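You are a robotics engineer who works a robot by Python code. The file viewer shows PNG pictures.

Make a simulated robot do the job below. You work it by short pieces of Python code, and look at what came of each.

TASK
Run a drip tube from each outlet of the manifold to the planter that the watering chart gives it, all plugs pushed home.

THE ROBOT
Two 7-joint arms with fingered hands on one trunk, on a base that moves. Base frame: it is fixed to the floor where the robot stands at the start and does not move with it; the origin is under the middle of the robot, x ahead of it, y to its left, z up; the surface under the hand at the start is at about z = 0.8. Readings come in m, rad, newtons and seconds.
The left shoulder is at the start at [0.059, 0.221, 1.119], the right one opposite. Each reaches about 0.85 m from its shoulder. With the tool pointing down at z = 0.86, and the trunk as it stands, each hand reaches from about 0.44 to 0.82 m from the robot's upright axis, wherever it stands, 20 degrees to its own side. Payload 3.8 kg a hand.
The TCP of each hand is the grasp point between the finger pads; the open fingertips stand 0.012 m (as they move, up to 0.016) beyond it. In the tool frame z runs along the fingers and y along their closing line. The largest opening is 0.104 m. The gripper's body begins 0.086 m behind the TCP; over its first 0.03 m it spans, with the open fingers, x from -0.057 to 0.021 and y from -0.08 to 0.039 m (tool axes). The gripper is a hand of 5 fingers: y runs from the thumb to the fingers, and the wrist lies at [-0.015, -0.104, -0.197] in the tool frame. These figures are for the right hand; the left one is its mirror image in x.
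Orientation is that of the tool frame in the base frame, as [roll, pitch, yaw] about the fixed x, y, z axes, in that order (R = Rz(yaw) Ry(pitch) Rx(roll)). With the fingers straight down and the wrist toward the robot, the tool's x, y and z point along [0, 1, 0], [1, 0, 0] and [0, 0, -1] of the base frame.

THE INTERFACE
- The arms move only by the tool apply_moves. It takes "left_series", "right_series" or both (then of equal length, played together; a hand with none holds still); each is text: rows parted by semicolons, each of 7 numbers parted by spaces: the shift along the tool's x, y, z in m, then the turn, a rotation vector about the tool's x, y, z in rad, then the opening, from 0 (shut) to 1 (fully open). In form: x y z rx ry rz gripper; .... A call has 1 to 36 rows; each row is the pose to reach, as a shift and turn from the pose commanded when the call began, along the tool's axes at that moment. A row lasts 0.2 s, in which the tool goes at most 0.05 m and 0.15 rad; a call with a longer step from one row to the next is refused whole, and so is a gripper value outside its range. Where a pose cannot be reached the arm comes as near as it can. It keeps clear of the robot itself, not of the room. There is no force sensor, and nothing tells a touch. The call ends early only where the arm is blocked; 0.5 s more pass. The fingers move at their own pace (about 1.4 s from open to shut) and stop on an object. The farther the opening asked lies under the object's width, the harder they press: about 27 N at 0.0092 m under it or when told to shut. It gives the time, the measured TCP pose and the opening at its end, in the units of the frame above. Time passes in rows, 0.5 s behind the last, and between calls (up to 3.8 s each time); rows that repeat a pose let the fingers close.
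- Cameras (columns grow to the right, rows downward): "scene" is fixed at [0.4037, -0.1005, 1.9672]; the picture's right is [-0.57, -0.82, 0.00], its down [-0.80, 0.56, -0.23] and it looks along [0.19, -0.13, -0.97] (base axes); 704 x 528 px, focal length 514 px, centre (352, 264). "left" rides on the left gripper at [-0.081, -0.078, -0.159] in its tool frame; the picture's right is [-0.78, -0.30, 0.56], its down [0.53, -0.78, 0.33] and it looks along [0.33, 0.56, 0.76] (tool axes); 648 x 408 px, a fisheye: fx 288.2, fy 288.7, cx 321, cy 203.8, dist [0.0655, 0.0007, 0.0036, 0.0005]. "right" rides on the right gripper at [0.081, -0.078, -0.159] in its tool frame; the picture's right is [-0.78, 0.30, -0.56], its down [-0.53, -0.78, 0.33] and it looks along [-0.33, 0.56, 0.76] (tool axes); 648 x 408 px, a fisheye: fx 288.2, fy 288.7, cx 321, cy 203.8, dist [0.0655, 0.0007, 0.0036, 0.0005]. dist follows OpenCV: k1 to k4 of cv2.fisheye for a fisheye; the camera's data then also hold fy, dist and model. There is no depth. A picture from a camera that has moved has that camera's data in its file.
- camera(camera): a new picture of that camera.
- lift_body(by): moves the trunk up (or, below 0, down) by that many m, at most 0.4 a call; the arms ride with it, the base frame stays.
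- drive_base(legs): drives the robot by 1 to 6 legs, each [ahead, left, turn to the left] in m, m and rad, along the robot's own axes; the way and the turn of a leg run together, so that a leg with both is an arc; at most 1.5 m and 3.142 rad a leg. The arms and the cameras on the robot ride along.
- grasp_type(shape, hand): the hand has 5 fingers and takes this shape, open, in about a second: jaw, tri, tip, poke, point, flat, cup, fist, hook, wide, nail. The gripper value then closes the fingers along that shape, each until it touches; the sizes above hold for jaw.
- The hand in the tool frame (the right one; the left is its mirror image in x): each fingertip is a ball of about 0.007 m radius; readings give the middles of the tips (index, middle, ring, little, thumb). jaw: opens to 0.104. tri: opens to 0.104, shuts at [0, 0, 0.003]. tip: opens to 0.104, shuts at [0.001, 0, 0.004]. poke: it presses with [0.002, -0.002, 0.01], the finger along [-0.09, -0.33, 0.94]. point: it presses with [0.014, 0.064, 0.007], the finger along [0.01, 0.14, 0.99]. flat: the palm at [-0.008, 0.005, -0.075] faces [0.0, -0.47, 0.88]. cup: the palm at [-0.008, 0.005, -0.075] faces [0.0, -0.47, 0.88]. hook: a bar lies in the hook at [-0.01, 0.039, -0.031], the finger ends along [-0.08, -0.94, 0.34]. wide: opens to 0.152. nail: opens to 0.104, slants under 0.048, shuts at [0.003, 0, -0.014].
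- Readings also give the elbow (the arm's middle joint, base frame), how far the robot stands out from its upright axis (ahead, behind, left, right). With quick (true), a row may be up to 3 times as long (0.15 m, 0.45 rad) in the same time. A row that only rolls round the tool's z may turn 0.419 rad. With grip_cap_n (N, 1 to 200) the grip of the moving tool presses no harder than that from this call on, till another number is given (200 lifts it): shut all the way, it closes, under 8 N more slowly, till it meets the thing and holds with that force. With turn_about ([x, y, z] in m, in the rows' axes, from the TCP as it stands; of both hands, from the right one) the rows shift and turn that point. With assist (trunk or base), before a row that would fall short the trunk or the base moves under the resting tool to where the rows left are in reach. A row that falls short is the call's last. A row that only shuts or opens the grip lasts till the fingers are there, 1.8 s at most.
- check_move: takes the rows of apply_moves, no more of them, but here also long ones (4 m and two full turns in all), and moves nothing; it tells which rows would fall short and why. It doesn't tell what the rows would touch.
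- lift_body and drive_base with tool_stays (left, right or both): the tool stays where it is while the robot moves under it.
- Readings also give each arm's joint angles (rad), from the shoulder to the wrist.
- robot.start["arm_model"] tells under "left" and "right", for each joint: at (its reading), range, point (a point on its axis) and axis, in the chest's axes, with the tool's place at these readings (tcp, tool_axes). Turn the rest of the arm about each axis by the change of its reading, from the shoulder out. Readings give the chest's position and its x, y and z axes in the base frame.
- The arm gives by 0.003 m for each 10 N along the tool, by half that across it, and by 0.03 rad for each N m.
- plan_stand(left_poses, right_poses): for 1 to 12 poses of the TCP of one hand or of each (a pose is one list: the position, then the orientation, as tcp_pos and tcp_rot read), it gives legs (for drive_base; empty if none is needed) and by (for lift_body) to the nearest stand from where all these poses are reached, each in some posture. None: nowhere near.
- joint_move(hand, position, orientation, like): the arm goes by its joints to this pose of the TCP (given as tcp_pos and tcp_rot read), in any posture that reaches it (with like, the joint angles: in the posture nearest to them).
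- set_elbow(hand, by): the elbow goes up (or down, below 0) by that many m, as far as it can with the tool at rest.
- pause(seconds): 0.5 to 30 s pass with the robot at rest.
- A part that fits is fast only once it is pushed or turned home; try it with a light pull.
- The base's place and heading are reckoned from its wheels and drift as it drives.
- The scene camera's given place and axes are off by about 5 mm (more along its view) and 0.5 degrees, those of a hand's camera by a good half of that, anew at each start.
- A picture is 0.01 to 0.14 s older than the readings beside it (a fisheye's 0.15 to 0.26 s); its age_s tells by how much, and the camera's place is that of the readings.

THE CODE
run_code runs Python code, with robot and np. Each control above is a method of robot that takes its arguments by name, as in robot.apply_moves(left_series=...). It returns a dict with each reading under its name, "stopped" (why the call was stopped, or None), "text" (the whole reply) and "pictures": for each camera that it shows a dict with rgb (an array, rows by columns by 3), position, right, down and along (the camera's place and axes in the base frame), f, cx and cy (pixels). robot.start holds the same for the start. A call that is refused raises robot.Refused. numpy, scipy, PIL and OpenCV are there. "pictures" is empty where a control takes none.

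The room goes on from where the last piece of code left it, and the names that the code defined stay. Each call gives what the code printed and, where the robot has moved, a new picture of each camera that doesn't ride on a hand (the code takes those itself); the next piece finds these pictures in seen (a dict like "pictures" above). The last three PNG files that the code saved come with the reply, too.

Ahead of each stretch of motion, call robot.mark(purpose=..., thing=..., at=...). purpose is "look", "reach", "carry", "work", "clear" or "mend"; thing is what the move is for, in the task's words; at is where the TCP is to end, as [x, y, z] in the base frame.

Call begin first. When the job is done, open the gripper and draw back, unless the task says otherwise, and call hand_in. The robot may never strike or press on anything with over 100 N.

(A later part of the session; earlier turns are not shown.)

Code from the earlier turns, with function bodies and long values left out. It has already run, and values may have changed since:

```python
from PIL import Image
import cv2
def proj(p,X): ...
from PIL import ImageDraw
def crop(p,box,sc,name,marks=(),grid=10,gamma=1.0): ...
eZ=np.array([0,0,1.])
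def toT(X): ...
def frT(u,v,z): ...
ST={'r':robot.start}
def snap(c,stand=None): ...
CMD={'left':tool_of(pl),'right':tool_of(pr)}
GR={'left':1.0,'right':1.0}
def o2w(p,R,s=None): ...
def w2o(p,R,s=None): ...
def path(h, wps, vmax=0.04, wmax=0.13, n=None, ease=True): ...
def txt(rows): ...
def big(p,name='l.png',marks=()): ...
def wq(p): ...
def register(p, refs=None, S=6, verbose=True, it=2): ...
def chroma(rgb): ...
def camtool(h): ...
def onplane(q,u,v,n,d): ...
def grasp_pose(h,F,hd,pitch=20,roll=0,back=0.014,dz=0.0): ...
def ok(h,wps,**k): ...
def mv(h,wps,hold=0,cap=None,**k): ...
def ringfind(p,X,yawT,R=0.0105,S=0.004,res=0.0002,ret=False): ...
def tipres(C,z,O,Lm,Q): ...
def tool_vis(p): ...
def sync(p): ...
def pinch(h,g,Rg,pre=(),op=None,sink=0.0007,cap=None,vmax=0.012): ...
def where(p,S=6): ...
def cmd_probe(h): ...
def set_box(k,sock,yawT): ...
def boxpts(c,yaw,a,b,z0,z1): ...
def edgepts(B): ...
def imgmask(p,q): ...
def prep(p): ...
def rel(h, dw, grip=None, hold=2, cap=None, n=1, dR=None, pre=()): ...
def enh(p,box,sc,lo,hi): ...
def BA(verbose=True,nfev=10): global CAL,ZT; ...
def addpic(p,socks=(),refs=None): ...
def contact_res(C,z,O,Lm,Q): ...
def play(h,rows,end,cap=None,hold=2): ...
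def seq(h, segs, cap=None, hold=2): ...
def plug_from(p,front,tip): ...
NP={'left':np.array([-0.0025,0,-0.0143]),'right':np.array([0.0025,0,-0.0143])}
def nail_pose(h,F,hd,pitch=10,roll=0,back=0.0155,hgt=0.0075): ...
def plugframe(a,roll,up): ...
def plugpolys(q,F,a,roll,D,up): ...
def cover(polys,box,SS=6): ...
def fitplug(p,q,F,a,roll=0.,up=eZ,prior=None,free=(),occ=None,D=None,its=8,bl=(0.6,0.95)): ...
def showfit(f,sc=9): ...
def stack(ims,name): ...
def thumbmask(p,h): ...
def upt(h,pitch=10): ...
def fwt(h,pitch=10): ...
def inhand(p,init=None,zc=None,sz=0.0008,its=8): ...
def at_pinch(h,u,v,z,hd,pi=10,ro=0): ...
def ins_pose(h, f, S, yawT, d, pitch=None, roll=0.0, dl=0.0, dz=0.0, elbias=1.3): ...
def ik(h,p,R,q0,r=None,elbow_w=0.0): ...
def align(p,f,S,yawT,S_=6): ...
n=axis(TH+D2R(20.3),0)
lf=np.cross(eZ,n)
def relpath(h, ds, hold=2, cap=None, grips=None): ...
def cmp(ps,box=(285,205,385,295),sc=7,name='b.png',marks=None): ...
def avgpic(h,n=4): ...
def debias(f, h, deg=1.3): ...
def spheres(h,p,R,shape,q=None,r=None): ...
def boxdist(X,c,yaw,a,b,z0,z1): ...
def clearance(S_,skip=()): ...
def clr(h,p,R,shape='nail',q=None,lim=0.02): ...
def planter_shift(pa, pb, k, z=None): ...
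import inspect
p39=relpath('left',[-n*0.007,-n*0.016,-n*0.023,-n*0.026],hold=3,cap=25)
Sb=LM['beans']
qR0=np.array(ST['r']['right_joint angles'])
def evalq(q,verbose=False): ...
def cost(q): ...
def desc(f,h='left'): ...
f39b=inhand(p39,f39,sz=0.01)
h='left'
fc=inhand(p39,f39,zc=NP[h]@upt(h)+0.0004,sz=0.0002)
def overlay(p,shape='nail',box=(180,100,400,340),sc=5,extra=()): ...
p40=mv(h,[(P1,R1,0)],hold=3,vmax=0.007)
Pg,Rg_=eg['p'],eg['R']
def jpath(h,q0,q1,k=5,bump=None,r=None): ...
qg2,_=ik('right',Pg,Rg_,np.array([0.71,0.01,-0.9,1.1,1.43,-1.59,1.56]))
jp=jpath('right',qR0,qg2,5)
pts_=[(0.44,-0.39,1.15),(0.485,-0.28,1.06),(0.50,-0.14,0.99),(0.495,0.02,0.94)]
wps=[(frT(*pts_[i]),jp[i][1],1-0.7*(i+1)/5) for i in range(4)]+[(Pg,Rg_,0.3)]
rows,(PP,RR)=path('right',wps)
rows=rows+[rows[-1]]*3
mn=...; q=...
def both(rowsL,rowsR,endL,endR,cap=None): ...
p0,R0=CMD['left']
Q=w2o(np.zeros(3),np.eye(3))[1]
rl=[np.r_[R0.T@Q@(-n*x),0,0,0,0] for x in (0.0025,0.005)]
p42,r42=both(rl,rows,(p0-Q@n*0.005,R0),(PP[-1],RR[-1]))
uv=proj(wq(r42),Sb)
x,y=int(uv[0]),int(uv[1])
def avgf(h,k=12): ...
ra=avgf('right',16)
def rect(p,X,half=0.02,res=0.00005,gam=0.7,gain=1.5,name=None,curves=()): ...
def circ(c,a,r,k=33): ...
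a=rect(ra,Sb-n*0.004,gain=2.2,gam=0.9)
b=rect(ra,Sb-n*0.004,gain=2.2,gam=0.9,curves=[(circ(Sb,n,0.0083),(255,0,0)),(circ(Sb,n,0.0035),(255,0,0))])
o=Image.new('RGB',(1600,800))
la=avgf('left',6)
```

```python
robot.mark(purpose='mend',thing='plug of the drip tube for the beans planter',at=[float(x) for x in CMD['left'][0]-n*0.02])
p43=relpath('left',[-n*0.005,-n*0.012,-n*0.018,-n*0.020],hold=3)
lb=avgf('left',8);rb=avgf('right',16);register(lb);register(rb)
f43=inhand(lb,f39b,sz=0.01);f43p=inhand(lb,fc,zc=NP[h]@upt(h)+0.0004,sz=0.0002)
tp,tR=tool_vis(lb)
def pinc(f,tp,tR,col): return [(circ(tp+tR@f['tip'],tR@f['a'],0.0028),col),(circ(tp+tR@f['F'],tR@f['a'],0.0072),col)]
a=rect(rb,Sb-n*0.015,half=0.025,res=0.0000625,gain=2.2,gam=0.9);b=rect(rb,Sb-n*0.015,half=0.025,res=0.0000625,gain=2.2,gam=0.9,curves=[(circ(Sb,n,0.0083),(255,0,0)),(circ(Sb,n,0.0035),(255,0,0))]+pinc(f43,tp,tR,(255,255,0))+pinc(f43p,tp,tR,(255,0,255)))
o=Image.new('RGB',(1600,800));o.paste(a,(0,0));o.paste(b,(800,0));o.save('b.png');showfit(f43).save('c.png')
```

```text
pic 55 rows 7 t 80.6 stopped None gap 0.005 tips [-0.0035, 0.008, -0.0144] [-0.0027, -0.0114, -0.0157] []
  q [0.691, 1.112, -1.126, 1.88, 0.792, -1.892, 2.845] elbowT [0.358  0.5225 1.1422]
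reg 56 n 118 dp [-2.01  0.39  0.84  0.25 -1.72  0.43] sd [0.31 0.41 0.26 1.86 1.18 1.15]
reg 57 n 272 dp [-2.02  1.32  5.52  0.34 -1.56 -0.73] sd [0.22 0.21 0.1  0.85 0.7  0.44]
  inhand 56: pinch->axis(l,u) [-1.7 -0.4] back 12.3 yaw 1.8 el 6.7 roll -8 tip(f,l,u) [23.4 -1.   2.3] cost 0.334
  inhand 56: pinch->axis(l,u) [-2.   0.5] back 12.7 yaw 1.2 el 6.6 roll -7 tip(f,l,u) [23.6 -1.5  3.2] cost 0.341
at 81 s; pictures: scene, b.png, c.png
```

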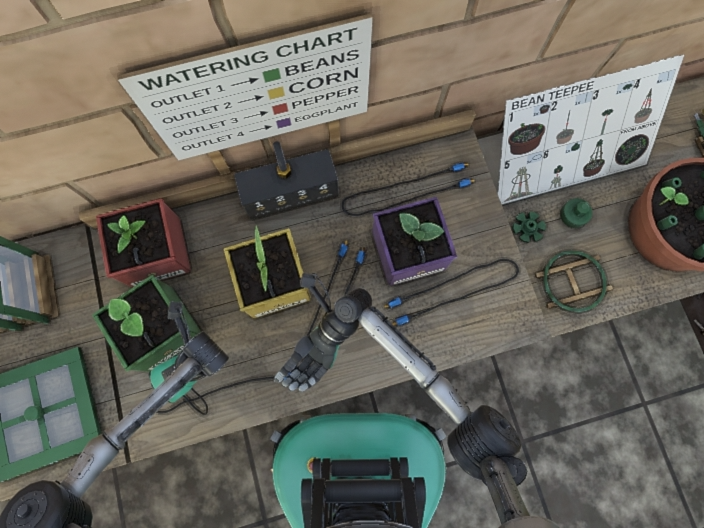

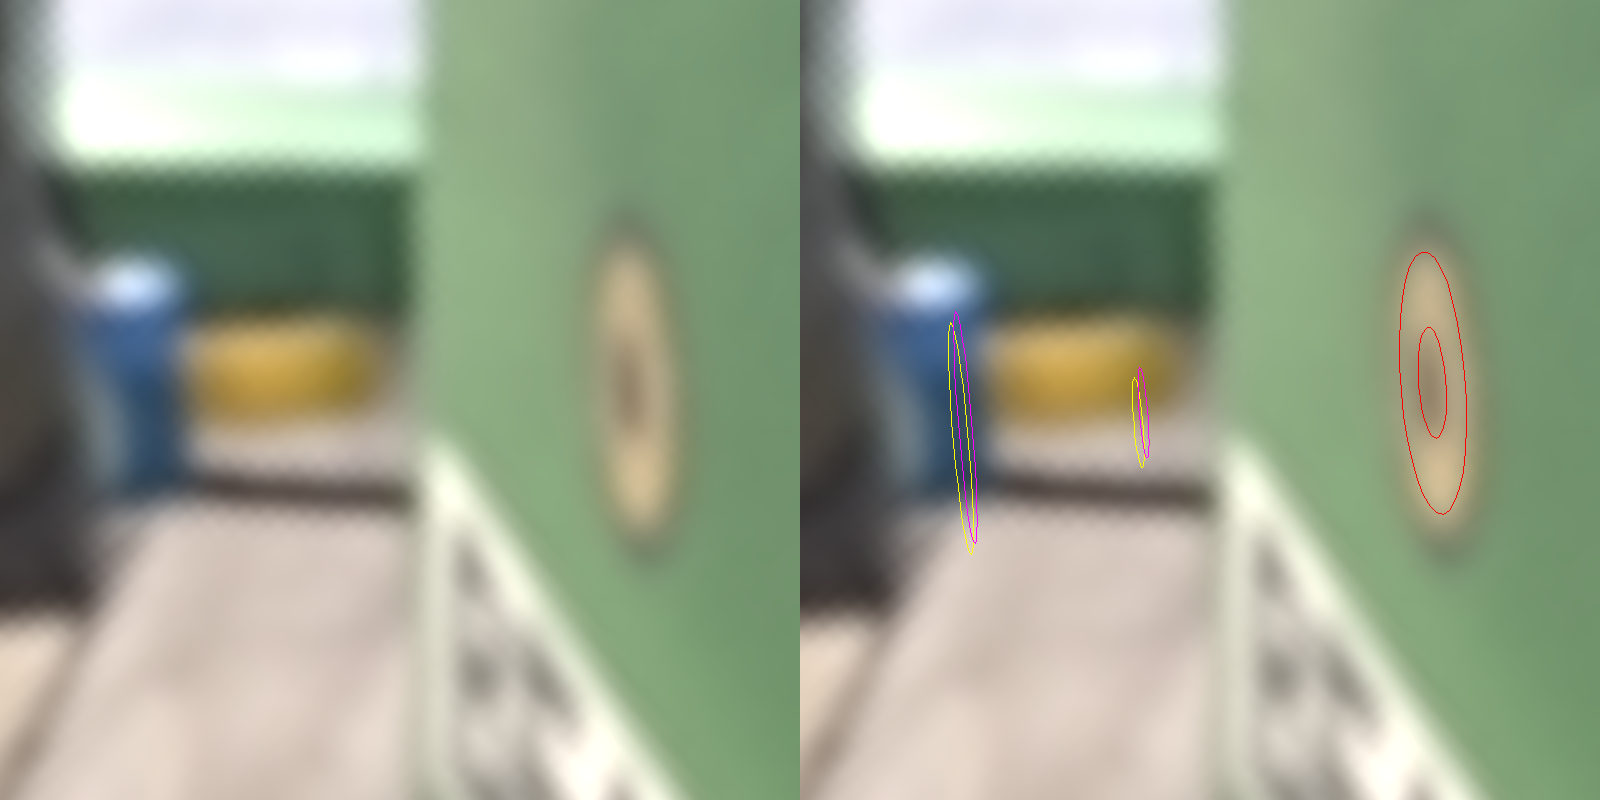

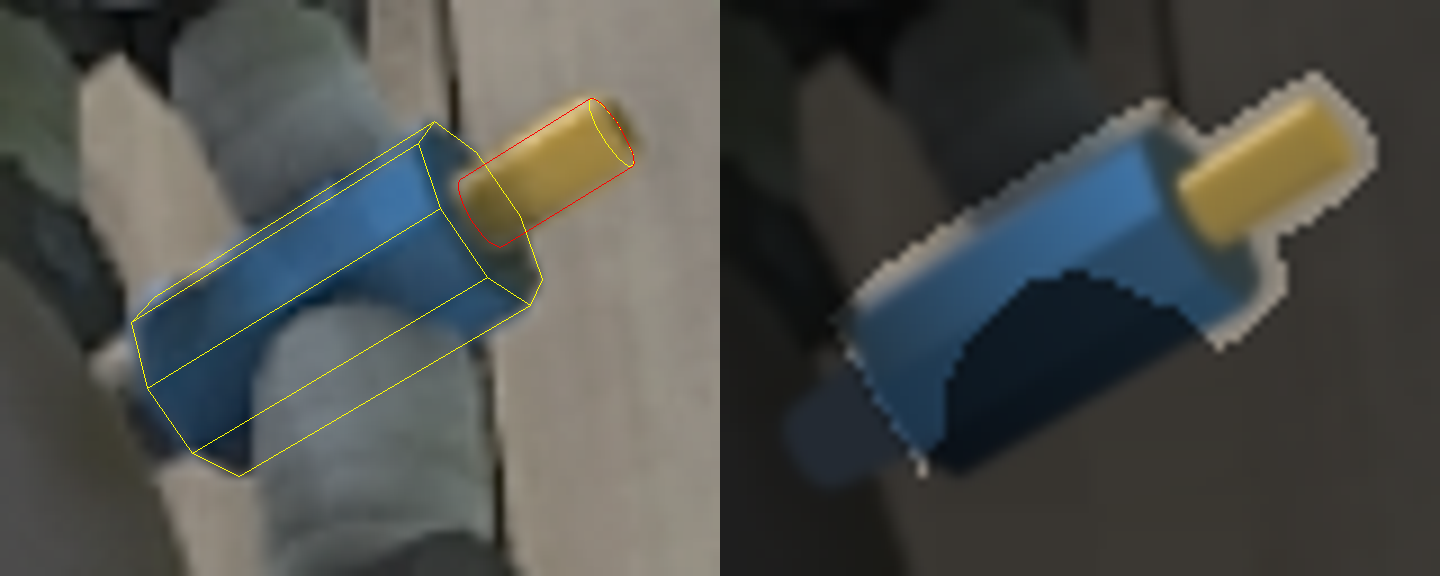

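```python
def rectf(p,X,half=0.025,res=0.0001):
    q=wq(p);d=X-q['position'];D_=np.linalg.norm(d);d/=D_;e1=np.cross(d,eZ);e1/=np.linalg.norm(e1);e2=np.cross(d,e1)
    t=np.arange(-half,half,res);G=X+t[None,:,None]*e1+t[:,None,None]*e2;uv=proj(q,G).astype(np.float32)
    im=cv2.remap(p.get('f32',p['rgb'].astype(np.float32)),uv[...,0],uv[...,1],cv2.INTER_CUBIC)
    def to(Y):
        V=Y-q['position'];V=V/(V@d)*D_;return np.array([V@e1,V@e2])
    return im,t,to
im,t,to=rectf(rb,Sb-n*0.015)
lin=(im/255)**2.2
# ring centre
ch=im[...,0]-im[...,1];c0=to(Sb);m=(np.abs(t[None,:]-c0[0])<0.006)&(np.abs(t[:,None]-c0[1])<0.014)
bg=np.median(ch[m&(np.abs(t[None,:]-c0[0])>0.005)]);w=((ch-bg)*m).clip(0);w=(w-0.15*w.max()).clip(0)
rc=np.array([(w.sum(0)*t).sum(),(w.sum(1)*t).sum()])/w.sum();print('ring seen - predicted (right, down) mm',(rc-c0)*1000)
f_=ringfind(rb,Sb,20.3);print('ringfind',f_ and ((f_[2]-Sb)@np.stack([n,lf,eZ]).T*1000,f_[1]))
# pin centre line: blue channel deficiency / yellow chroma
Y_=(im[...,0]+im[...,1])/2-im[...,2]
for x in (-0.011,-0.009,-0.007,-0.005,-0.0035):
    i=np.argmin(np.abs(t-x));col=Y_[:,i-3:i+4].mean(1);mm=np.abs(t+0.002)<0.008;c=col[mm];tt=t[mm];k=c.argmax()
    a_=np.interp((c[k]+c[:10].mean())/2,c[:k],tt[:k]);b_=np.interp((c[k]+c[-10:].mean())/2,c[k:][::-1],tt[k:][::-1])
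    Rr=im[:,i-3:i+4,0].mean(1)[mm];Bb=im[:,i-3:i+4,2].mean(1)[mm];g1=np.gradient(Rr);g2=np.gradient(Bb)
    print(x,'chroma edges',round(a_*1000,2),round(b_*1000,2),'mid',round((a_+b_)*500,2),'| grad edges',round(tt[g1.argmax()]*1000,2),round(tt[g2.argmax()]*1000,2),'mid',round((tt[g1.argmax()]+tt[g2.argmax()])*500,2))
for f in (f43,f43p): print('pred tip',to(tp+tR@f['tip'])*1000,'F',to(tp+tR@f['F'])*1000)
```

```text
ring seen - predicted (right, down) mm [0.1705 0.4074]
ringfind (array([-0.    ,  0.3085, -0.5851]), 0.735222578048706)
-0.011 chroma edges -4.35 1.55 mid -1.4 | grad edges -4.5 6.0 mid 0.75
-0.009 chroma edges -4.48 1.36 mid -1.56 | grad edges -4.7 2.0 mid -1.35
-0.007 chroma edges -4.52 1.22 mid -1.65 | grad edges -5.0 1.7 mid -1.65
-0.005 chroma edges -4.47 1.03 mid -1.72 | grad edges -5.3 1.1 mid -2.1
-0.0035 chroma edges -4.43 0.91 mid -1.76 | grad edges -5.2 1.1 mid -2.05
pred tip [-3.8617  1.4241] F [-14.9649   2.3968]
pred tip [-3.5313  0.8008] F [-14.6683   1.7147]
at 81 s; pictures: none, as the robot has not moved
```

```python
def yline(x): return -0.0023-0.06*(x+0.003)
def pr_st(F,a,r):
    o=[]
    for s,sg in ((0.011,0.00005),(0.0,0.0001)):
        xy=to(tp+tR@(F+a*s));o.append((xy[1]-yline(xy[0]))/sg)
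    return o
q=camtool('left');up=upt('left');dC=q['position']-f43p['F'];dC/=np.linalg.norm(dC)
fs=fitplug(lb,q,f43p['F']+dC*0.004,f43p['a'],f43p['roll'],up=up,prior=pr_st,occ=thumbmask(lb,'left'),its=10,free=('rb','lb','rt','lt'))
def fin(f,h='left'):
    f['back']=-(NP[h]-f['F'])@f['a'];f['tip']=f['F']+f['a']*f['D']['lt'];return f
fin(fs);fs['p']['read']=p43['read'];print(desc(fs),{k:round(v*1000,2) for k,v in fs['D'].items()},fs['cost'])
fs0=fin(fitplug(lb,q,fs['F'],fs['a'],fs['roll'],up=up,prior=pr_st,occ=thumbmask(lb,'left'),its=8));print(desc(fs0),fs0['cost'])
fsf=fin(fitplug(lb,q,fs['F'],fs['a'],fs['roll'],up=up,occ=thumbmask(lb,'left'),its=12));print('free',desc(fsf),fsf['cost'])
fsf2=fin(fitplug(lb,q,fs['F'],fs['a'],fs['roll'],up=up,occ=thumbmask(lb,'left'),its=12,D=fs['D']));print('free,newD',desc(fsf2),fsf2['cost'])
showfit(fs).save('c.png');e=align(lb,fs,Sb,20.3)
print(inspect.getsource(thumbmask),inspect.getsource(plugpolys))
```

```text
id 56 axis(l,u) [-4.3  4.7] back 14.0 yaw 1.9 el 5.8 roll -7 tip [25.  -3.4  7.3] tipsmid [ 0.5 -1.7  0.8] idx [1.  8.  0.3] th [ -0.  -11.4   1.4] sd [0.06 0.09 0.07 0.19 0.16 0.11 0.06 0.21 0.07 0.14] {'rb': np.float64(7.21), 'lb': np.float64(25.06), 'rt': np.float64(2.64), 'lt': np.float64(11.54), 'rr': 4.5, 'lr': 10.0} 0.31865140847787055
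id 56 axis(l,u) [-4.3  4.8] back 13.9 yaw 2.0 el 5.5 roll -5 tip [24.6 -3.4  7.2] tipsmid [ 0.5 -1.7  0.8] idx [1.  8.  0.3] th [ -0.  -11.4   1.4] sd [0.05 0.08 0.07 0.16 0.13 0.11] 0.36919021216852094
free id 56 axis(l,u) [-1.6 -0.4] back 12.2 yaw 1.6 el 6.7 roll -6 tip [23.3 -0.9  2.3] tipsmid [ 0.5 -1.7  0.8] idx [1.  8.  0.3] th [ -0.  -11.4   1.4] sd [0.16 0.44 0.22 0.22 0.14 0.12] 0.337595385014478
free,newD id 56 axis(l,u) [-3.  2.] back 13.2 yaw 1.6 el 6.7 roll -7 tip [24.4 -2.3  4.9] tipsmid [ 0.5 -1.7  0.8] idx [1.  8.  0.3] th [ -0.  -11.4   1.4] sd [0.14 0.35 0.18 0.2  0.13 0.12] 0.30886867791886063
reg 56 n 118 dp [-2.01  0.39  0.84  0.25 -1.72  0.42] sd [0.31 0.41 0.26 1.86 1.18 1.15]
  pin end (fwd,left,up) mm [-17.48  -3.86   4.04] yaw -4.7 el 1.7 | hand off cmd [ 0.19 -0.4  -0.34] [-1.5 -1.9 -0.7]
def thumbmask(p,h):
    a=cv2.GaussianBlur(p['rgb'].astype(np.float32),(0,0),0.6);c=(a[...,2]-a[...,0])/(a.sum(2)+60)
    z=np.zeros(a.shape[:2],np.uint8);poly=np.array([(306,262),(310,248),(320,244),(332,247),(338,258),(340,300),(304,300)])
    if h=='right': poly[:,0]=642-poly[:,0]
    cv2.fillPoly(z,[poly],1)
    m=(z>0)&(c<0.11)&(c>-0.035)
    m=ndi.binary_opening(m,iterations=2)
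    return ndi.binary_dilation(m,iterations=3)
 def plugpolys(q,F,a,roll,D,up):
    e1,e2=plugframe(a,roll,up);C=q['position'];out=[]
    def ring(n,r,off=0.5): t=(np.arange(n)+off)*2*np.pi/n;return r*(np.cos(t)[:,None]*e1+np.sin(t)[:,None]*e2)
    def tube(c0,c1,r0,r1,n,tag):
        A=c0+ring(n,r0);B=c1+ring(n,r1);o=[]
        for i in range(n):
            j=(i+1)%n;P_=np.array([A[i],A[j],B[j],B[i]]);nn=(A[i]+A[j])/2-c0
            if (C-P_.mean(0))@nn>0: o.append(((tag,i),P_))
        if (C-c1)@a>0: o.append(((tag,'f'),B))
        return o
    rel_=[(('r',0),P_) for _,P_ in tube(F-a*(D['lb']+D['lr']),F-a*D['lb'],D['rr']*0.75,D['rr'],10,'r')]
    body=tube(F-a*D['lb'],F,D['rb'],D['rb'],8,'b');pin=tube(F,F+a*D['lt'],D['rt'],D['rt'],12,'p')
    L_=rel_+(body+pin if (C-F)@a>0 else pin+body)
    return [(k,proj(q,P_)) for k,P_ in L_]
at 81 s; pictures: c.png
```

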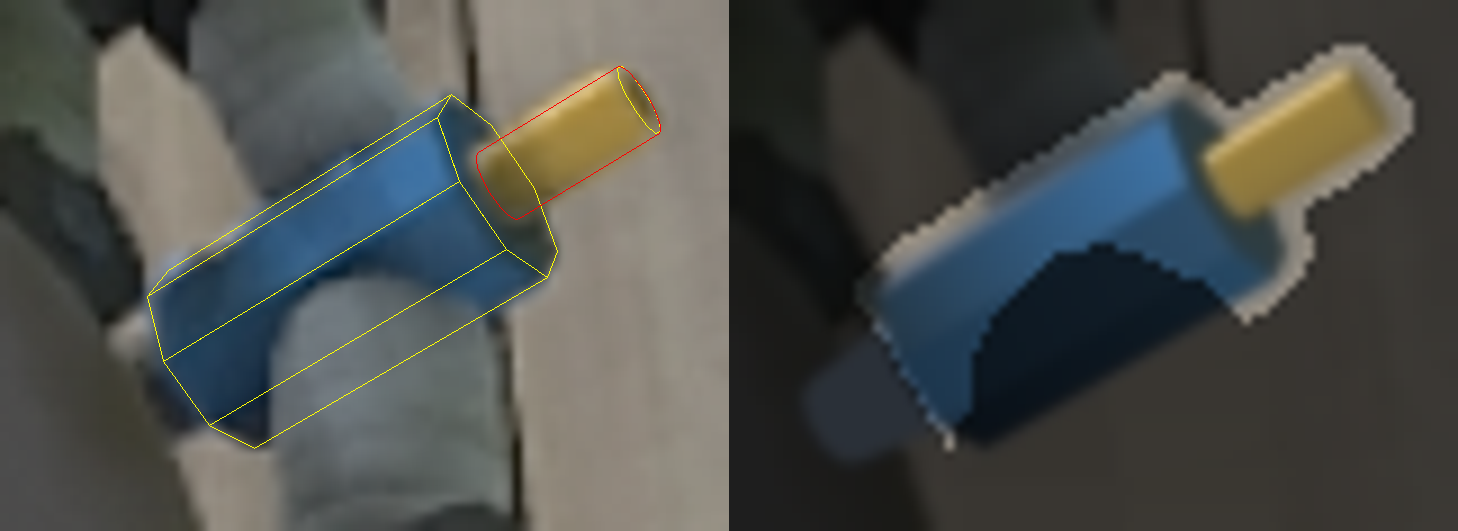

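```python
h='left';sync(lb)
P1,R1=ins_pose(h,fs,Sb,20.3,0.0045,elbias=0.5)
print(toT(P1),clr(h,P1+n*0.016,R1),'shift',toT(P1-o2w(*CMD[h])[0])*1000)
robot.mark(purpose='carry',thing='plug of the drip tube to the beans planter',at=[float(x) for x in P1])
p44=mv(h,[(P1,R1,0)],hold=3,vmax=0.006)
lc=avgf('left',4);e=align(lc,fs,Sb,20.3);rc_=avgf('right',12);register(rc_)
tp,tR=tool_vis(lc)
def sideview(r,f,tp,tR,S,nn,ctr=0.006):
    a=rect(r,S-nn*ctr,half=0.02,gain=2.2,gam=0.9);b=rect(r,S-nn*ctr,half=0.02,gain=2.2,gam=0.9,curves=[(circ(S,nn,0.009),(255,0,0)),(circ(S,nn,0.003),(255,0,0)),(np.array([S,S-nn*0.03]),(255,0,0))]+pinc(f,tp,tR,(255,255,0)))
    o=Image.new('RGB',(1600,800));o.paste(a,(0,0));o.paste(b,(800,0));o.save('b.png')
sideview(rc_,fs,tp,tR,Sb,n)
```

```text
[0.5648 0.3842 0.8467] {'beans': (-3.4, 16), 'beans_plant': (10.5, 20)} shift [10.7569  5.8718 -3.47  ]
pic 58 rows 6 t 82.5 stopped None tcpT [0.567  0.3824 0.8436] err(tool,mm) [-1.27 -2.39  3.21] mrad [-0.5  0.6 -2.1] gap 0.005
  q [0.703, 1.073, -1.103, 1.78, 0.833, -1.906, 2.843] elbowT [0.3631 0.5172 1.1398] chest [0.128, 0.0685, 1.2598] tips [-0.0035, 0.008, -0.0144] [-0.0027, -0.0114, -0.0157]
reg 59 n 89 dp [-2.32 -2.28  0.06  1.82 -2.88 -0.5 ] sd [0.36 0.39 0.27 1.85 1.26 1.23]
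  pin end (fwd,left,up) mm [-3.97  0.56 -0.86] yaw 0.1 el 0.4 | hand off cmd [ 0.48  0.56 -0.79] [3.5 1.9 2.6]
reg 60 n 272 dp [-1.99  1.25  5.53  0.3  -1.6  -0.74] sd [0.22 0.21 0.1  0.85 0.7  0.44]
at 84 s; pictures: scene, b.png
```

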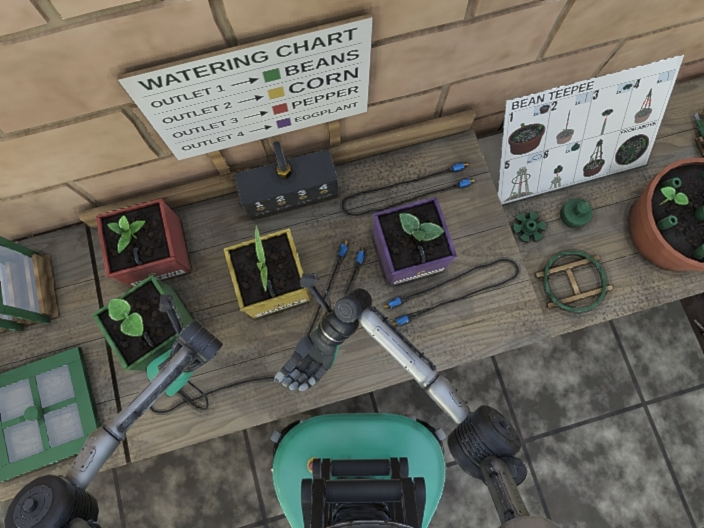

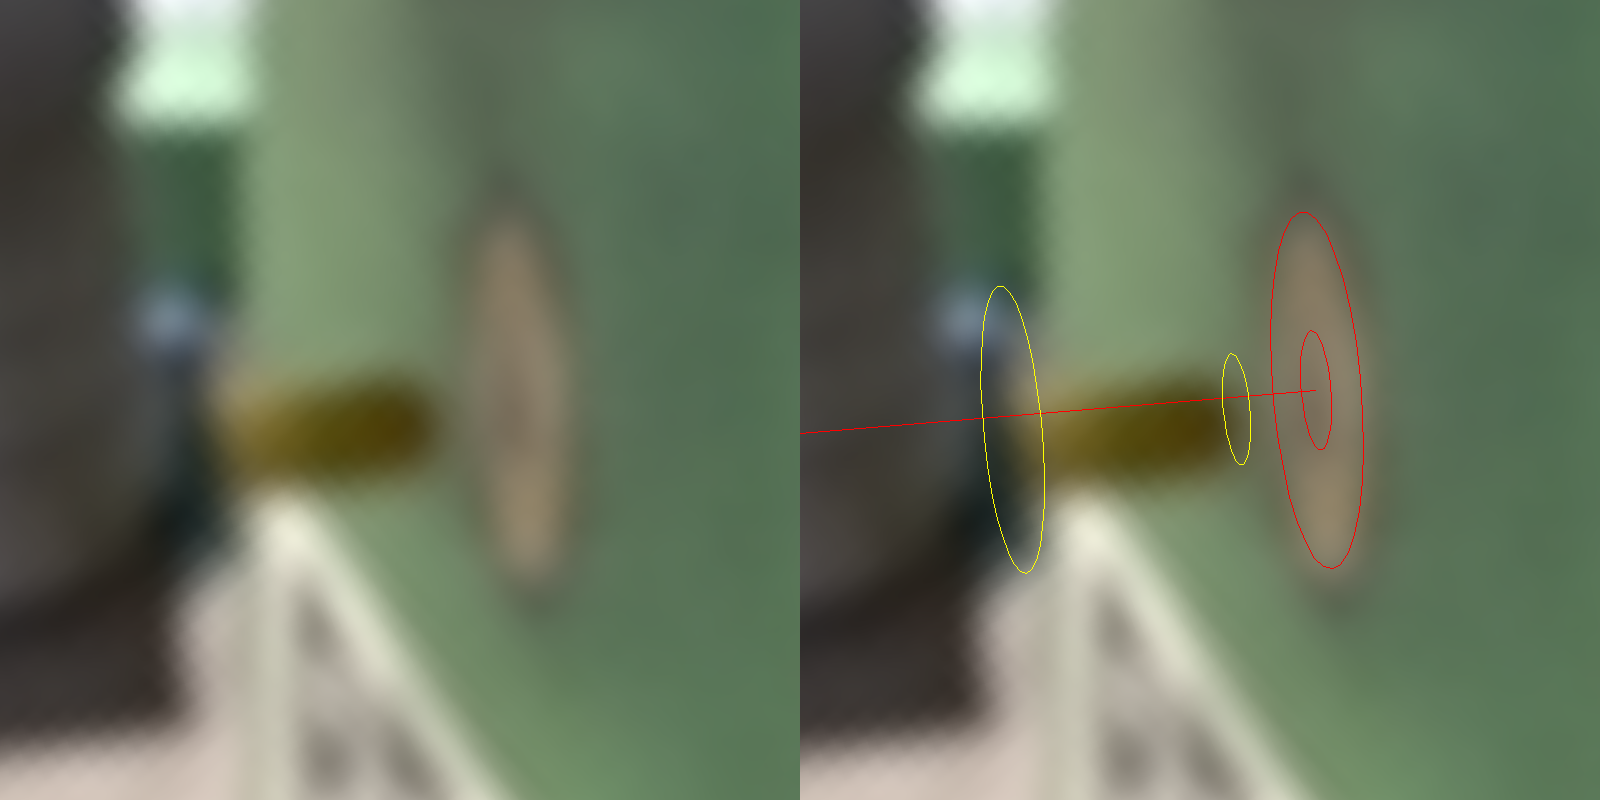

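```python
robot.mark(purpose='work',thing='push the plug home in the beans planter',at=[float(x) for x in P1+n*0.016])
c=-lf*0.0005+eZ*0.001
p45=relpath(h,[c+n*x for x in (0.0005,0.002,0.004,0.006,0.008,0.010)],hold=2)
ld=avgf('left',3);e=align(ld,fs,Sb,20.3);rd_=avgf('right',10);register(rd_)
tp,tR=tool_vis(ld);sideview(rd_,fs,tp,tR,Sb,n);print(planter_shift(p44,p45,'beans'))
```

```text
pic 61 rows 8 t 86.3 stopped None gap 0.005 tips [-0.0035, 0.008, -0.0144] [-0.0024, -0.0107, -0.0153] []
  q [0.717, 1.065, -1.098, 1.747, 0.826, -1.902, 2.813] elbowT [0.3651 0.5112 1.1385]
reg 62 n 85 dp [-1.87 -1.04  0.73  1.4  -2.3   0.58] sd [0.37 0.39 0.28 1.88 1.28 1.27]
  pin end (fwd,left,up) mm [5.25 0.44 0.7 ] yaw 0.0 el 0.5 | hand off cmd [-0.27  0.96 -0.27] [1.3 0.7 0.2]
reg 63 n 277 dp [-2.07  1.48  5.51  0.44 -1.65 -0.96] sd [0.21 0.2  0.1  0.83 0.68 0.43]
(np.float64(-0.4), np.float64(2.0), 0.69)
at 86 s; pictures: scene, b.png
```

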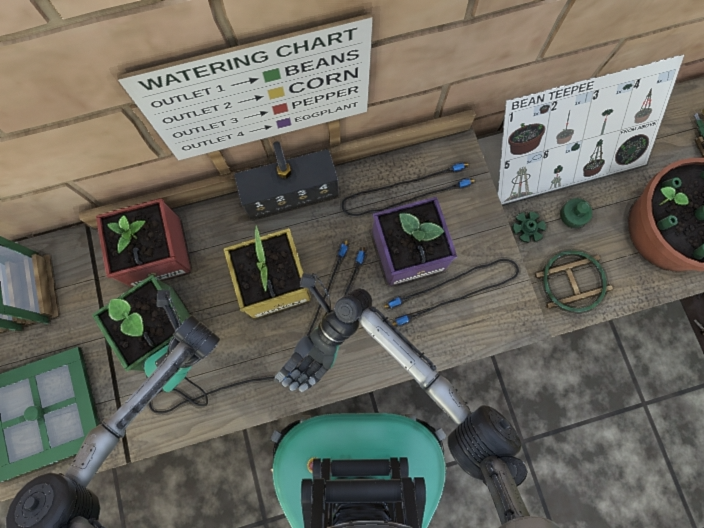

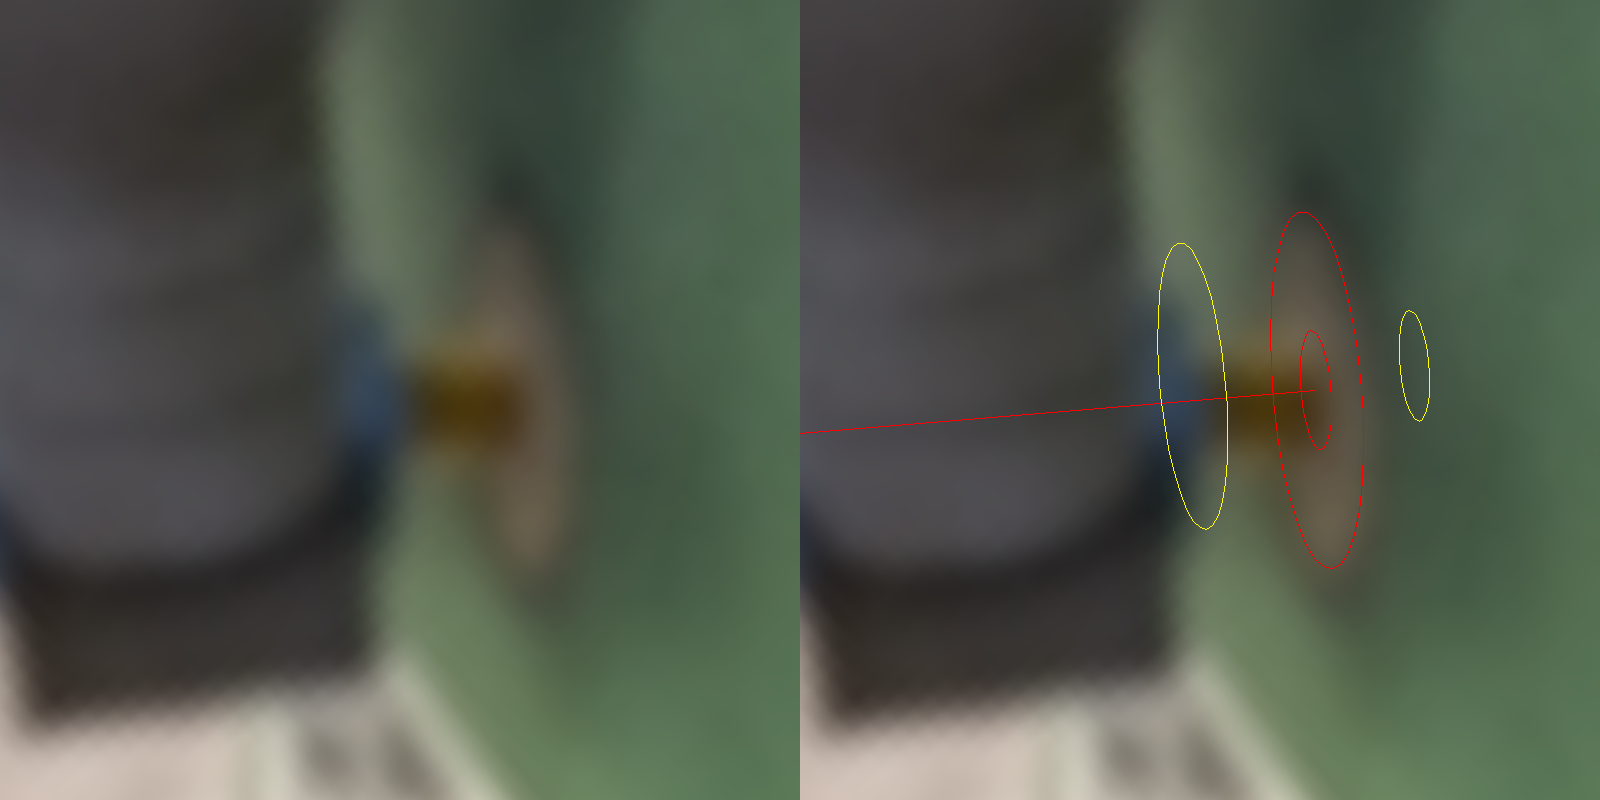

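```python
p46=relpath(h,[n*x-eZ*0.0003 for x in (0.002,0.004,0.006,0.008,0.010,0.0115)],hold=2)
le=avgf('left',3);e=align(le,fs,Sb,20.3);re_=avgf('right',10);register(re_)
tp,tR=tool_vis(le);sideview(re_,fs,tp,tR,Sb,n,ctr=0.012);print(planter_shift(p44,p46,'beans'));big(le)
```

```text
pic 64 rows 8 t 88.4 stopped None gap 0.0049 tips [-0.0035, 0.008, -0.0144] [-0.0014, -0.0109, -0.0152] []
  q [0.728, 1.054, -1.096, 1.714, 0.819, -1.897, 2.787] elbowT [0.369  0.5134 1.135 ]
reg 65 n 75 dp [-3.5   0.67  1.29  0.71 -1.74  2.16] sd [0.41 0.42 0.32 1.96 1.57 1.52]
  pin end (fwd,left,up) mm [12.41  0.15  0.69] yaw -0.1 el 0.4 | hand off cmd [-4.63  0.68  0.04] [ 0.1  2.1 -1.1]
reg 66 n 276 dp [-1.67  2.52  5.45  0.98 -1.72  0.79] sd [0.21 0.2  0.1  0.85 0.67 0.43]
(np.float64(2.8), np.float64(2.8), 0.57)
at 88 s; pictures: scene, b.png, l.png
```

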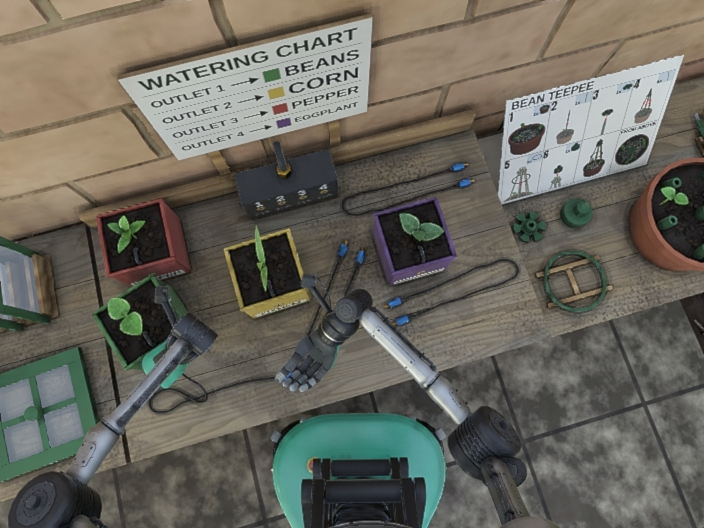

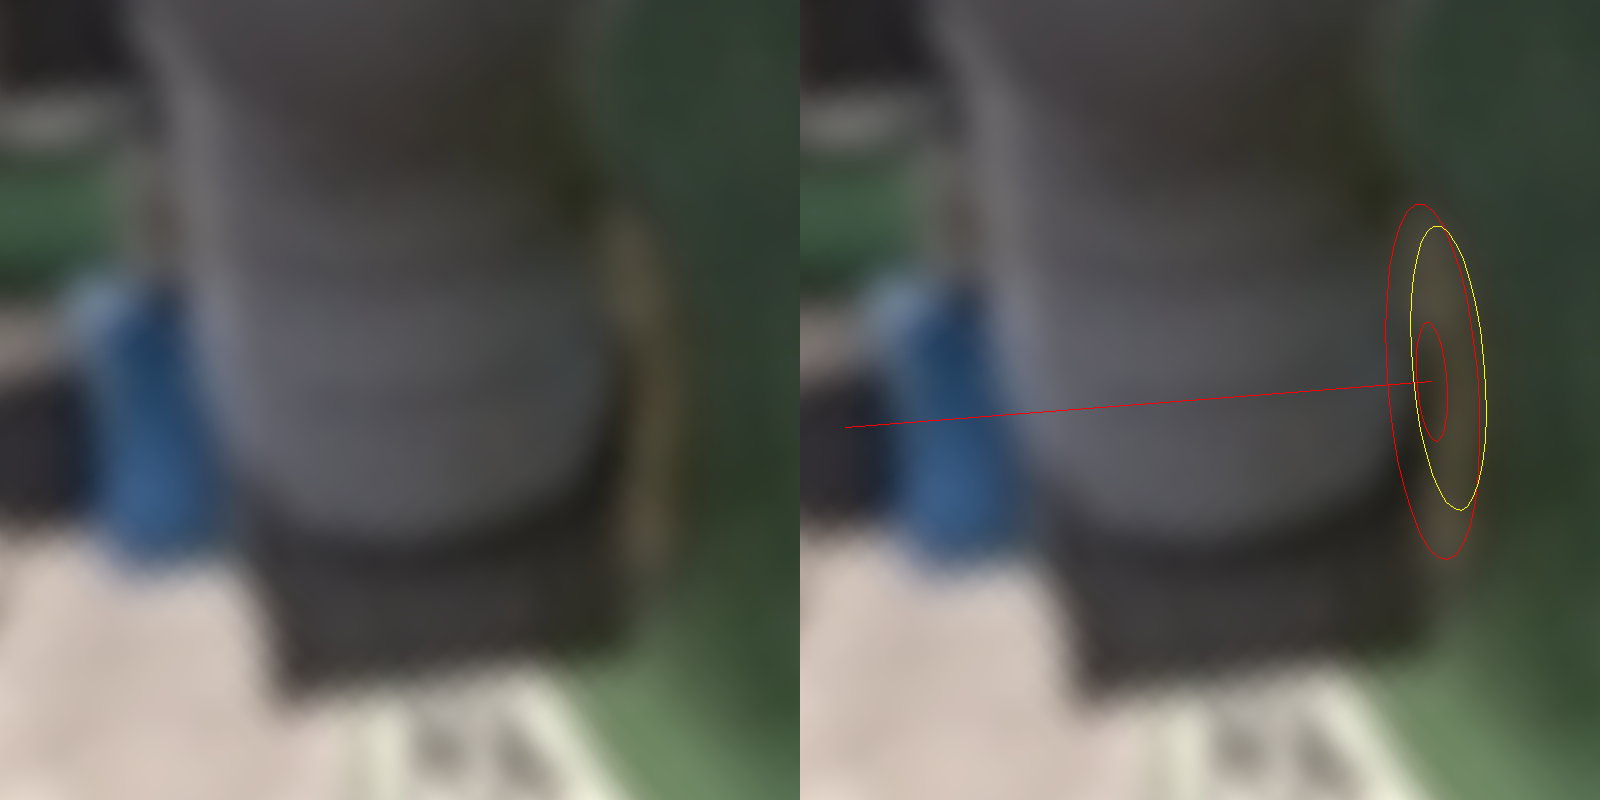

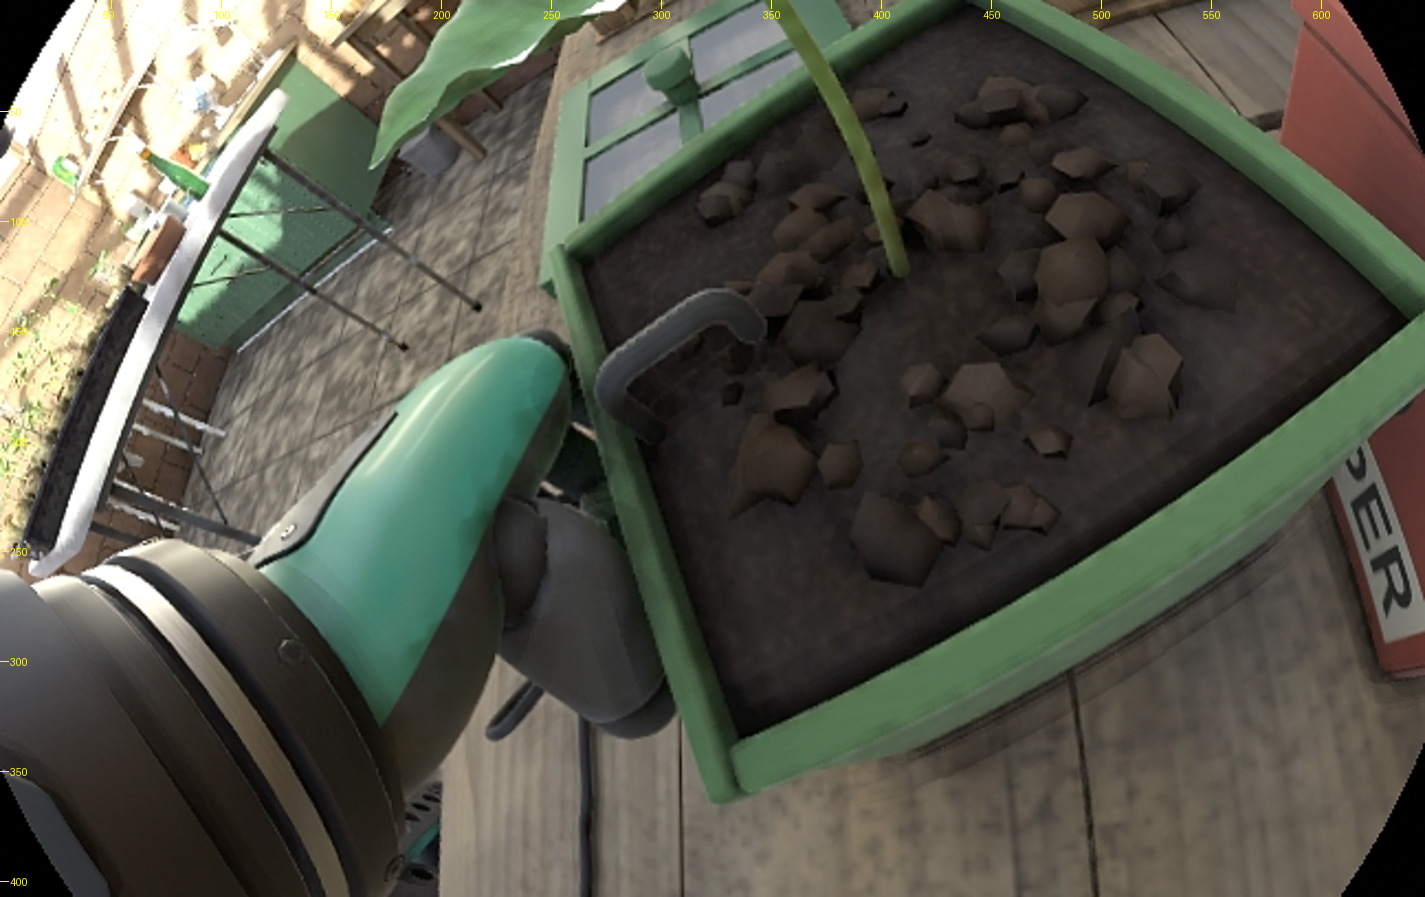

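```python
robot.mark(purpose='work',thing='light pull on the plug in the beans planter',at=[float(x) for x in CMD['left'][0]-n*0.008])
p47=relpath(h,[-n*x for x in (0.003,0.006,0.008)],hold=2)
lf_=avgf('left',3);e=align(lf_,fs,Sb,20.3);rf_=avgf('right',10);register(rf_)
a=rect(re_,Sb-n*0.014,half=0.022,res=0.000055,gain=2.2,gam=0.9);b=rect(rf_,Sb-n*0.014,half=0.022,res=0.000055,gain=2.2,gam=0.9,curves=[(circ(Sb-n*0.0255,n,0.0072),(255,0,0))])
o=Image.new('RGB',(1600,800));o.paste(a,(0,0));o.paste(b,(800,0));o.save('b.png')
```

```text
pic 67 rows 5 t 89.5 stopped None gap 0.0047 tips [-0.0035, 0.008, -0.0144] [-0.0047, -0.0114, -0.0143] []
  q [0.723, 1.058, -1.091, 1.73, 0.82, -1.902, 2.798] elbowT [0.3675 0.5121 1.1367]
reg 68 n 76 dp [-0.6  -0.34 -0.13 -0.01 -0.67 -0.11] sd [0.39 0.41 0.3  1.93 1.39 1.39]
  pin end (fwd,left,up) mm [12.72 -0.66  1.35] yaw 0.1 el 0.6 | hand off cmd [ 3.77 -0.18  0.59] [ 1.1 -2.5  1.5]
reg 69 n 266 dp [-1.86  1.43  3.13 -0.32 -1.96 -0.45] sd [0.22 0.21 0.1  0.84 0.71 0.45]
at 90 s; pictures: scene, b.png
```

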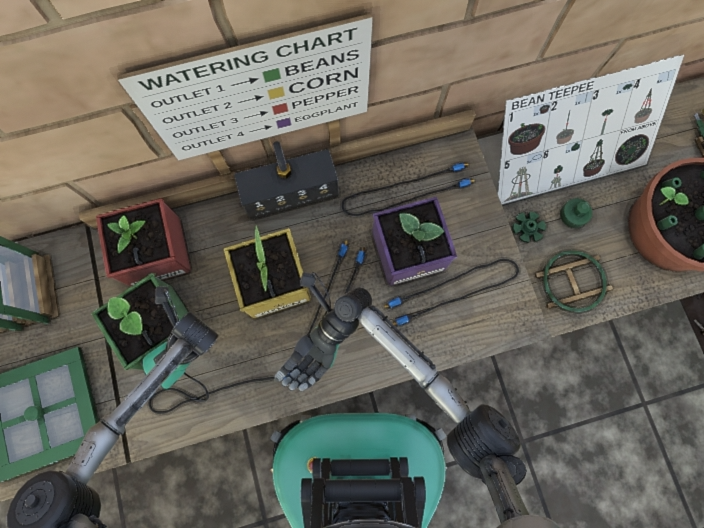

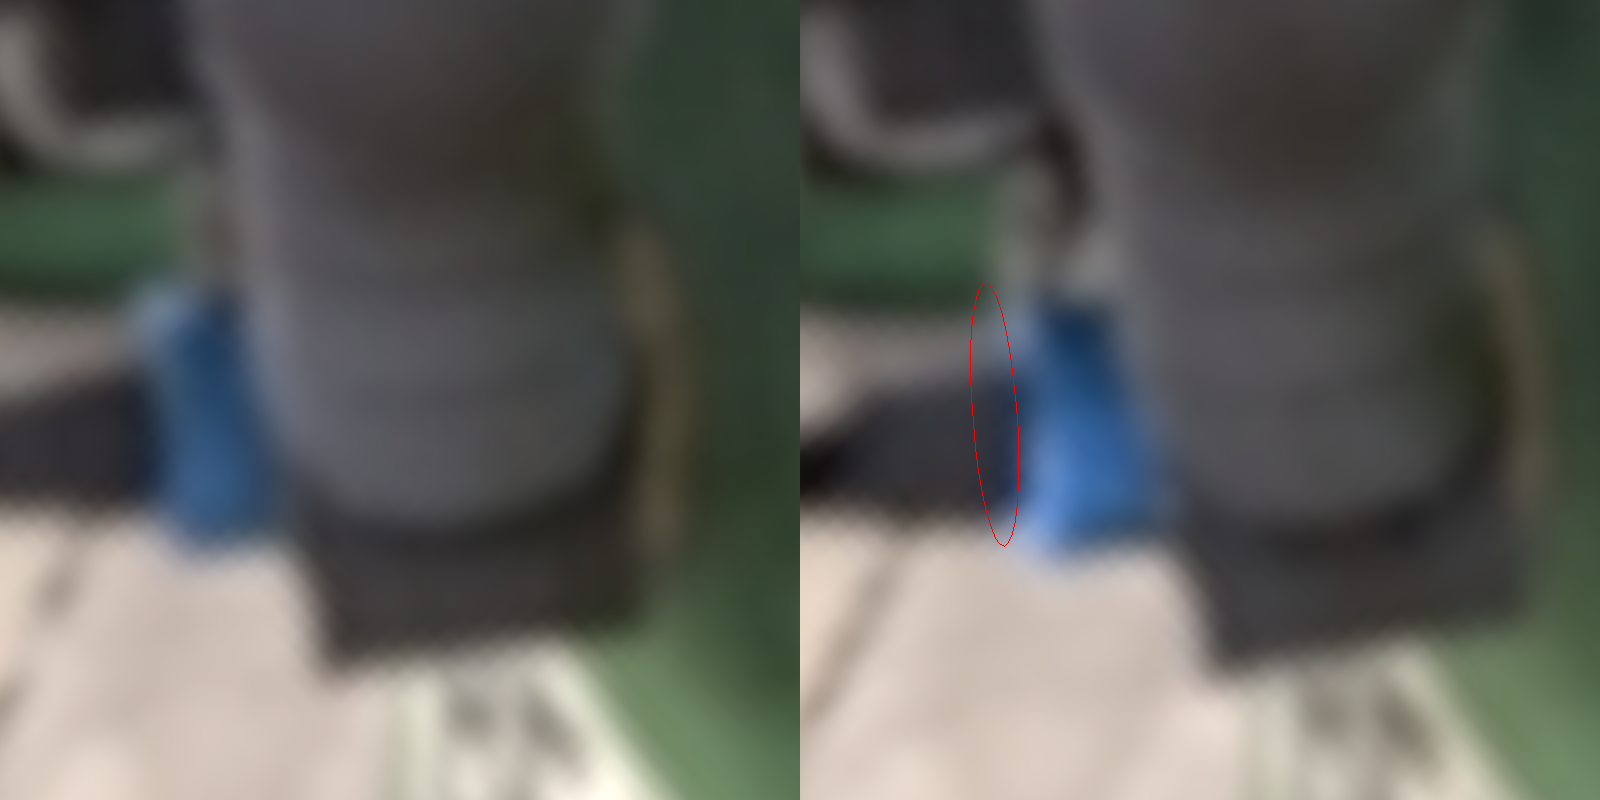

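```python
for a_,b_ in ((lb,lc),(lc,ld),(ld,le),(le,lf_),(lb,lf_)): print(a_['id'],b_['id'],planter_shift(a_,b_,'beans'))
a=rect(rb,Sb+n*0.01,half=0.09,res=0.000225,gain=1.8,gam=0.9);b=rect(rf_,Sb+n*0.01,half=0.09,res=0.000225,gain=1.8,gam=0.9)
o=Image.new('RGB',(1600,800));o.paste(a,(0,0));o.paste(b,(800,0));o.save('b.png')
A_=np.array(a.convert('L'));B2=np.array(b.convert('L'));Image.fromarray(np.stack([A_,B2,B2],2)).save('c.png')
```

```text
56 59 (np.float64(-1.2), np.float64(0.0), 0.62)
59 62 (np.float64(-1.2), np.float64(0.0), 0.73)
62 65 (np.float64(-0.4), np.float64(0.0), 0.84)
65 68 (np.float64(3.2), np.float64(0.4), 0.94)
56 68 (np.float64(1.6), np.float64(0.0), 0.52)
at 90 s; pictures: b.png, c.png
```

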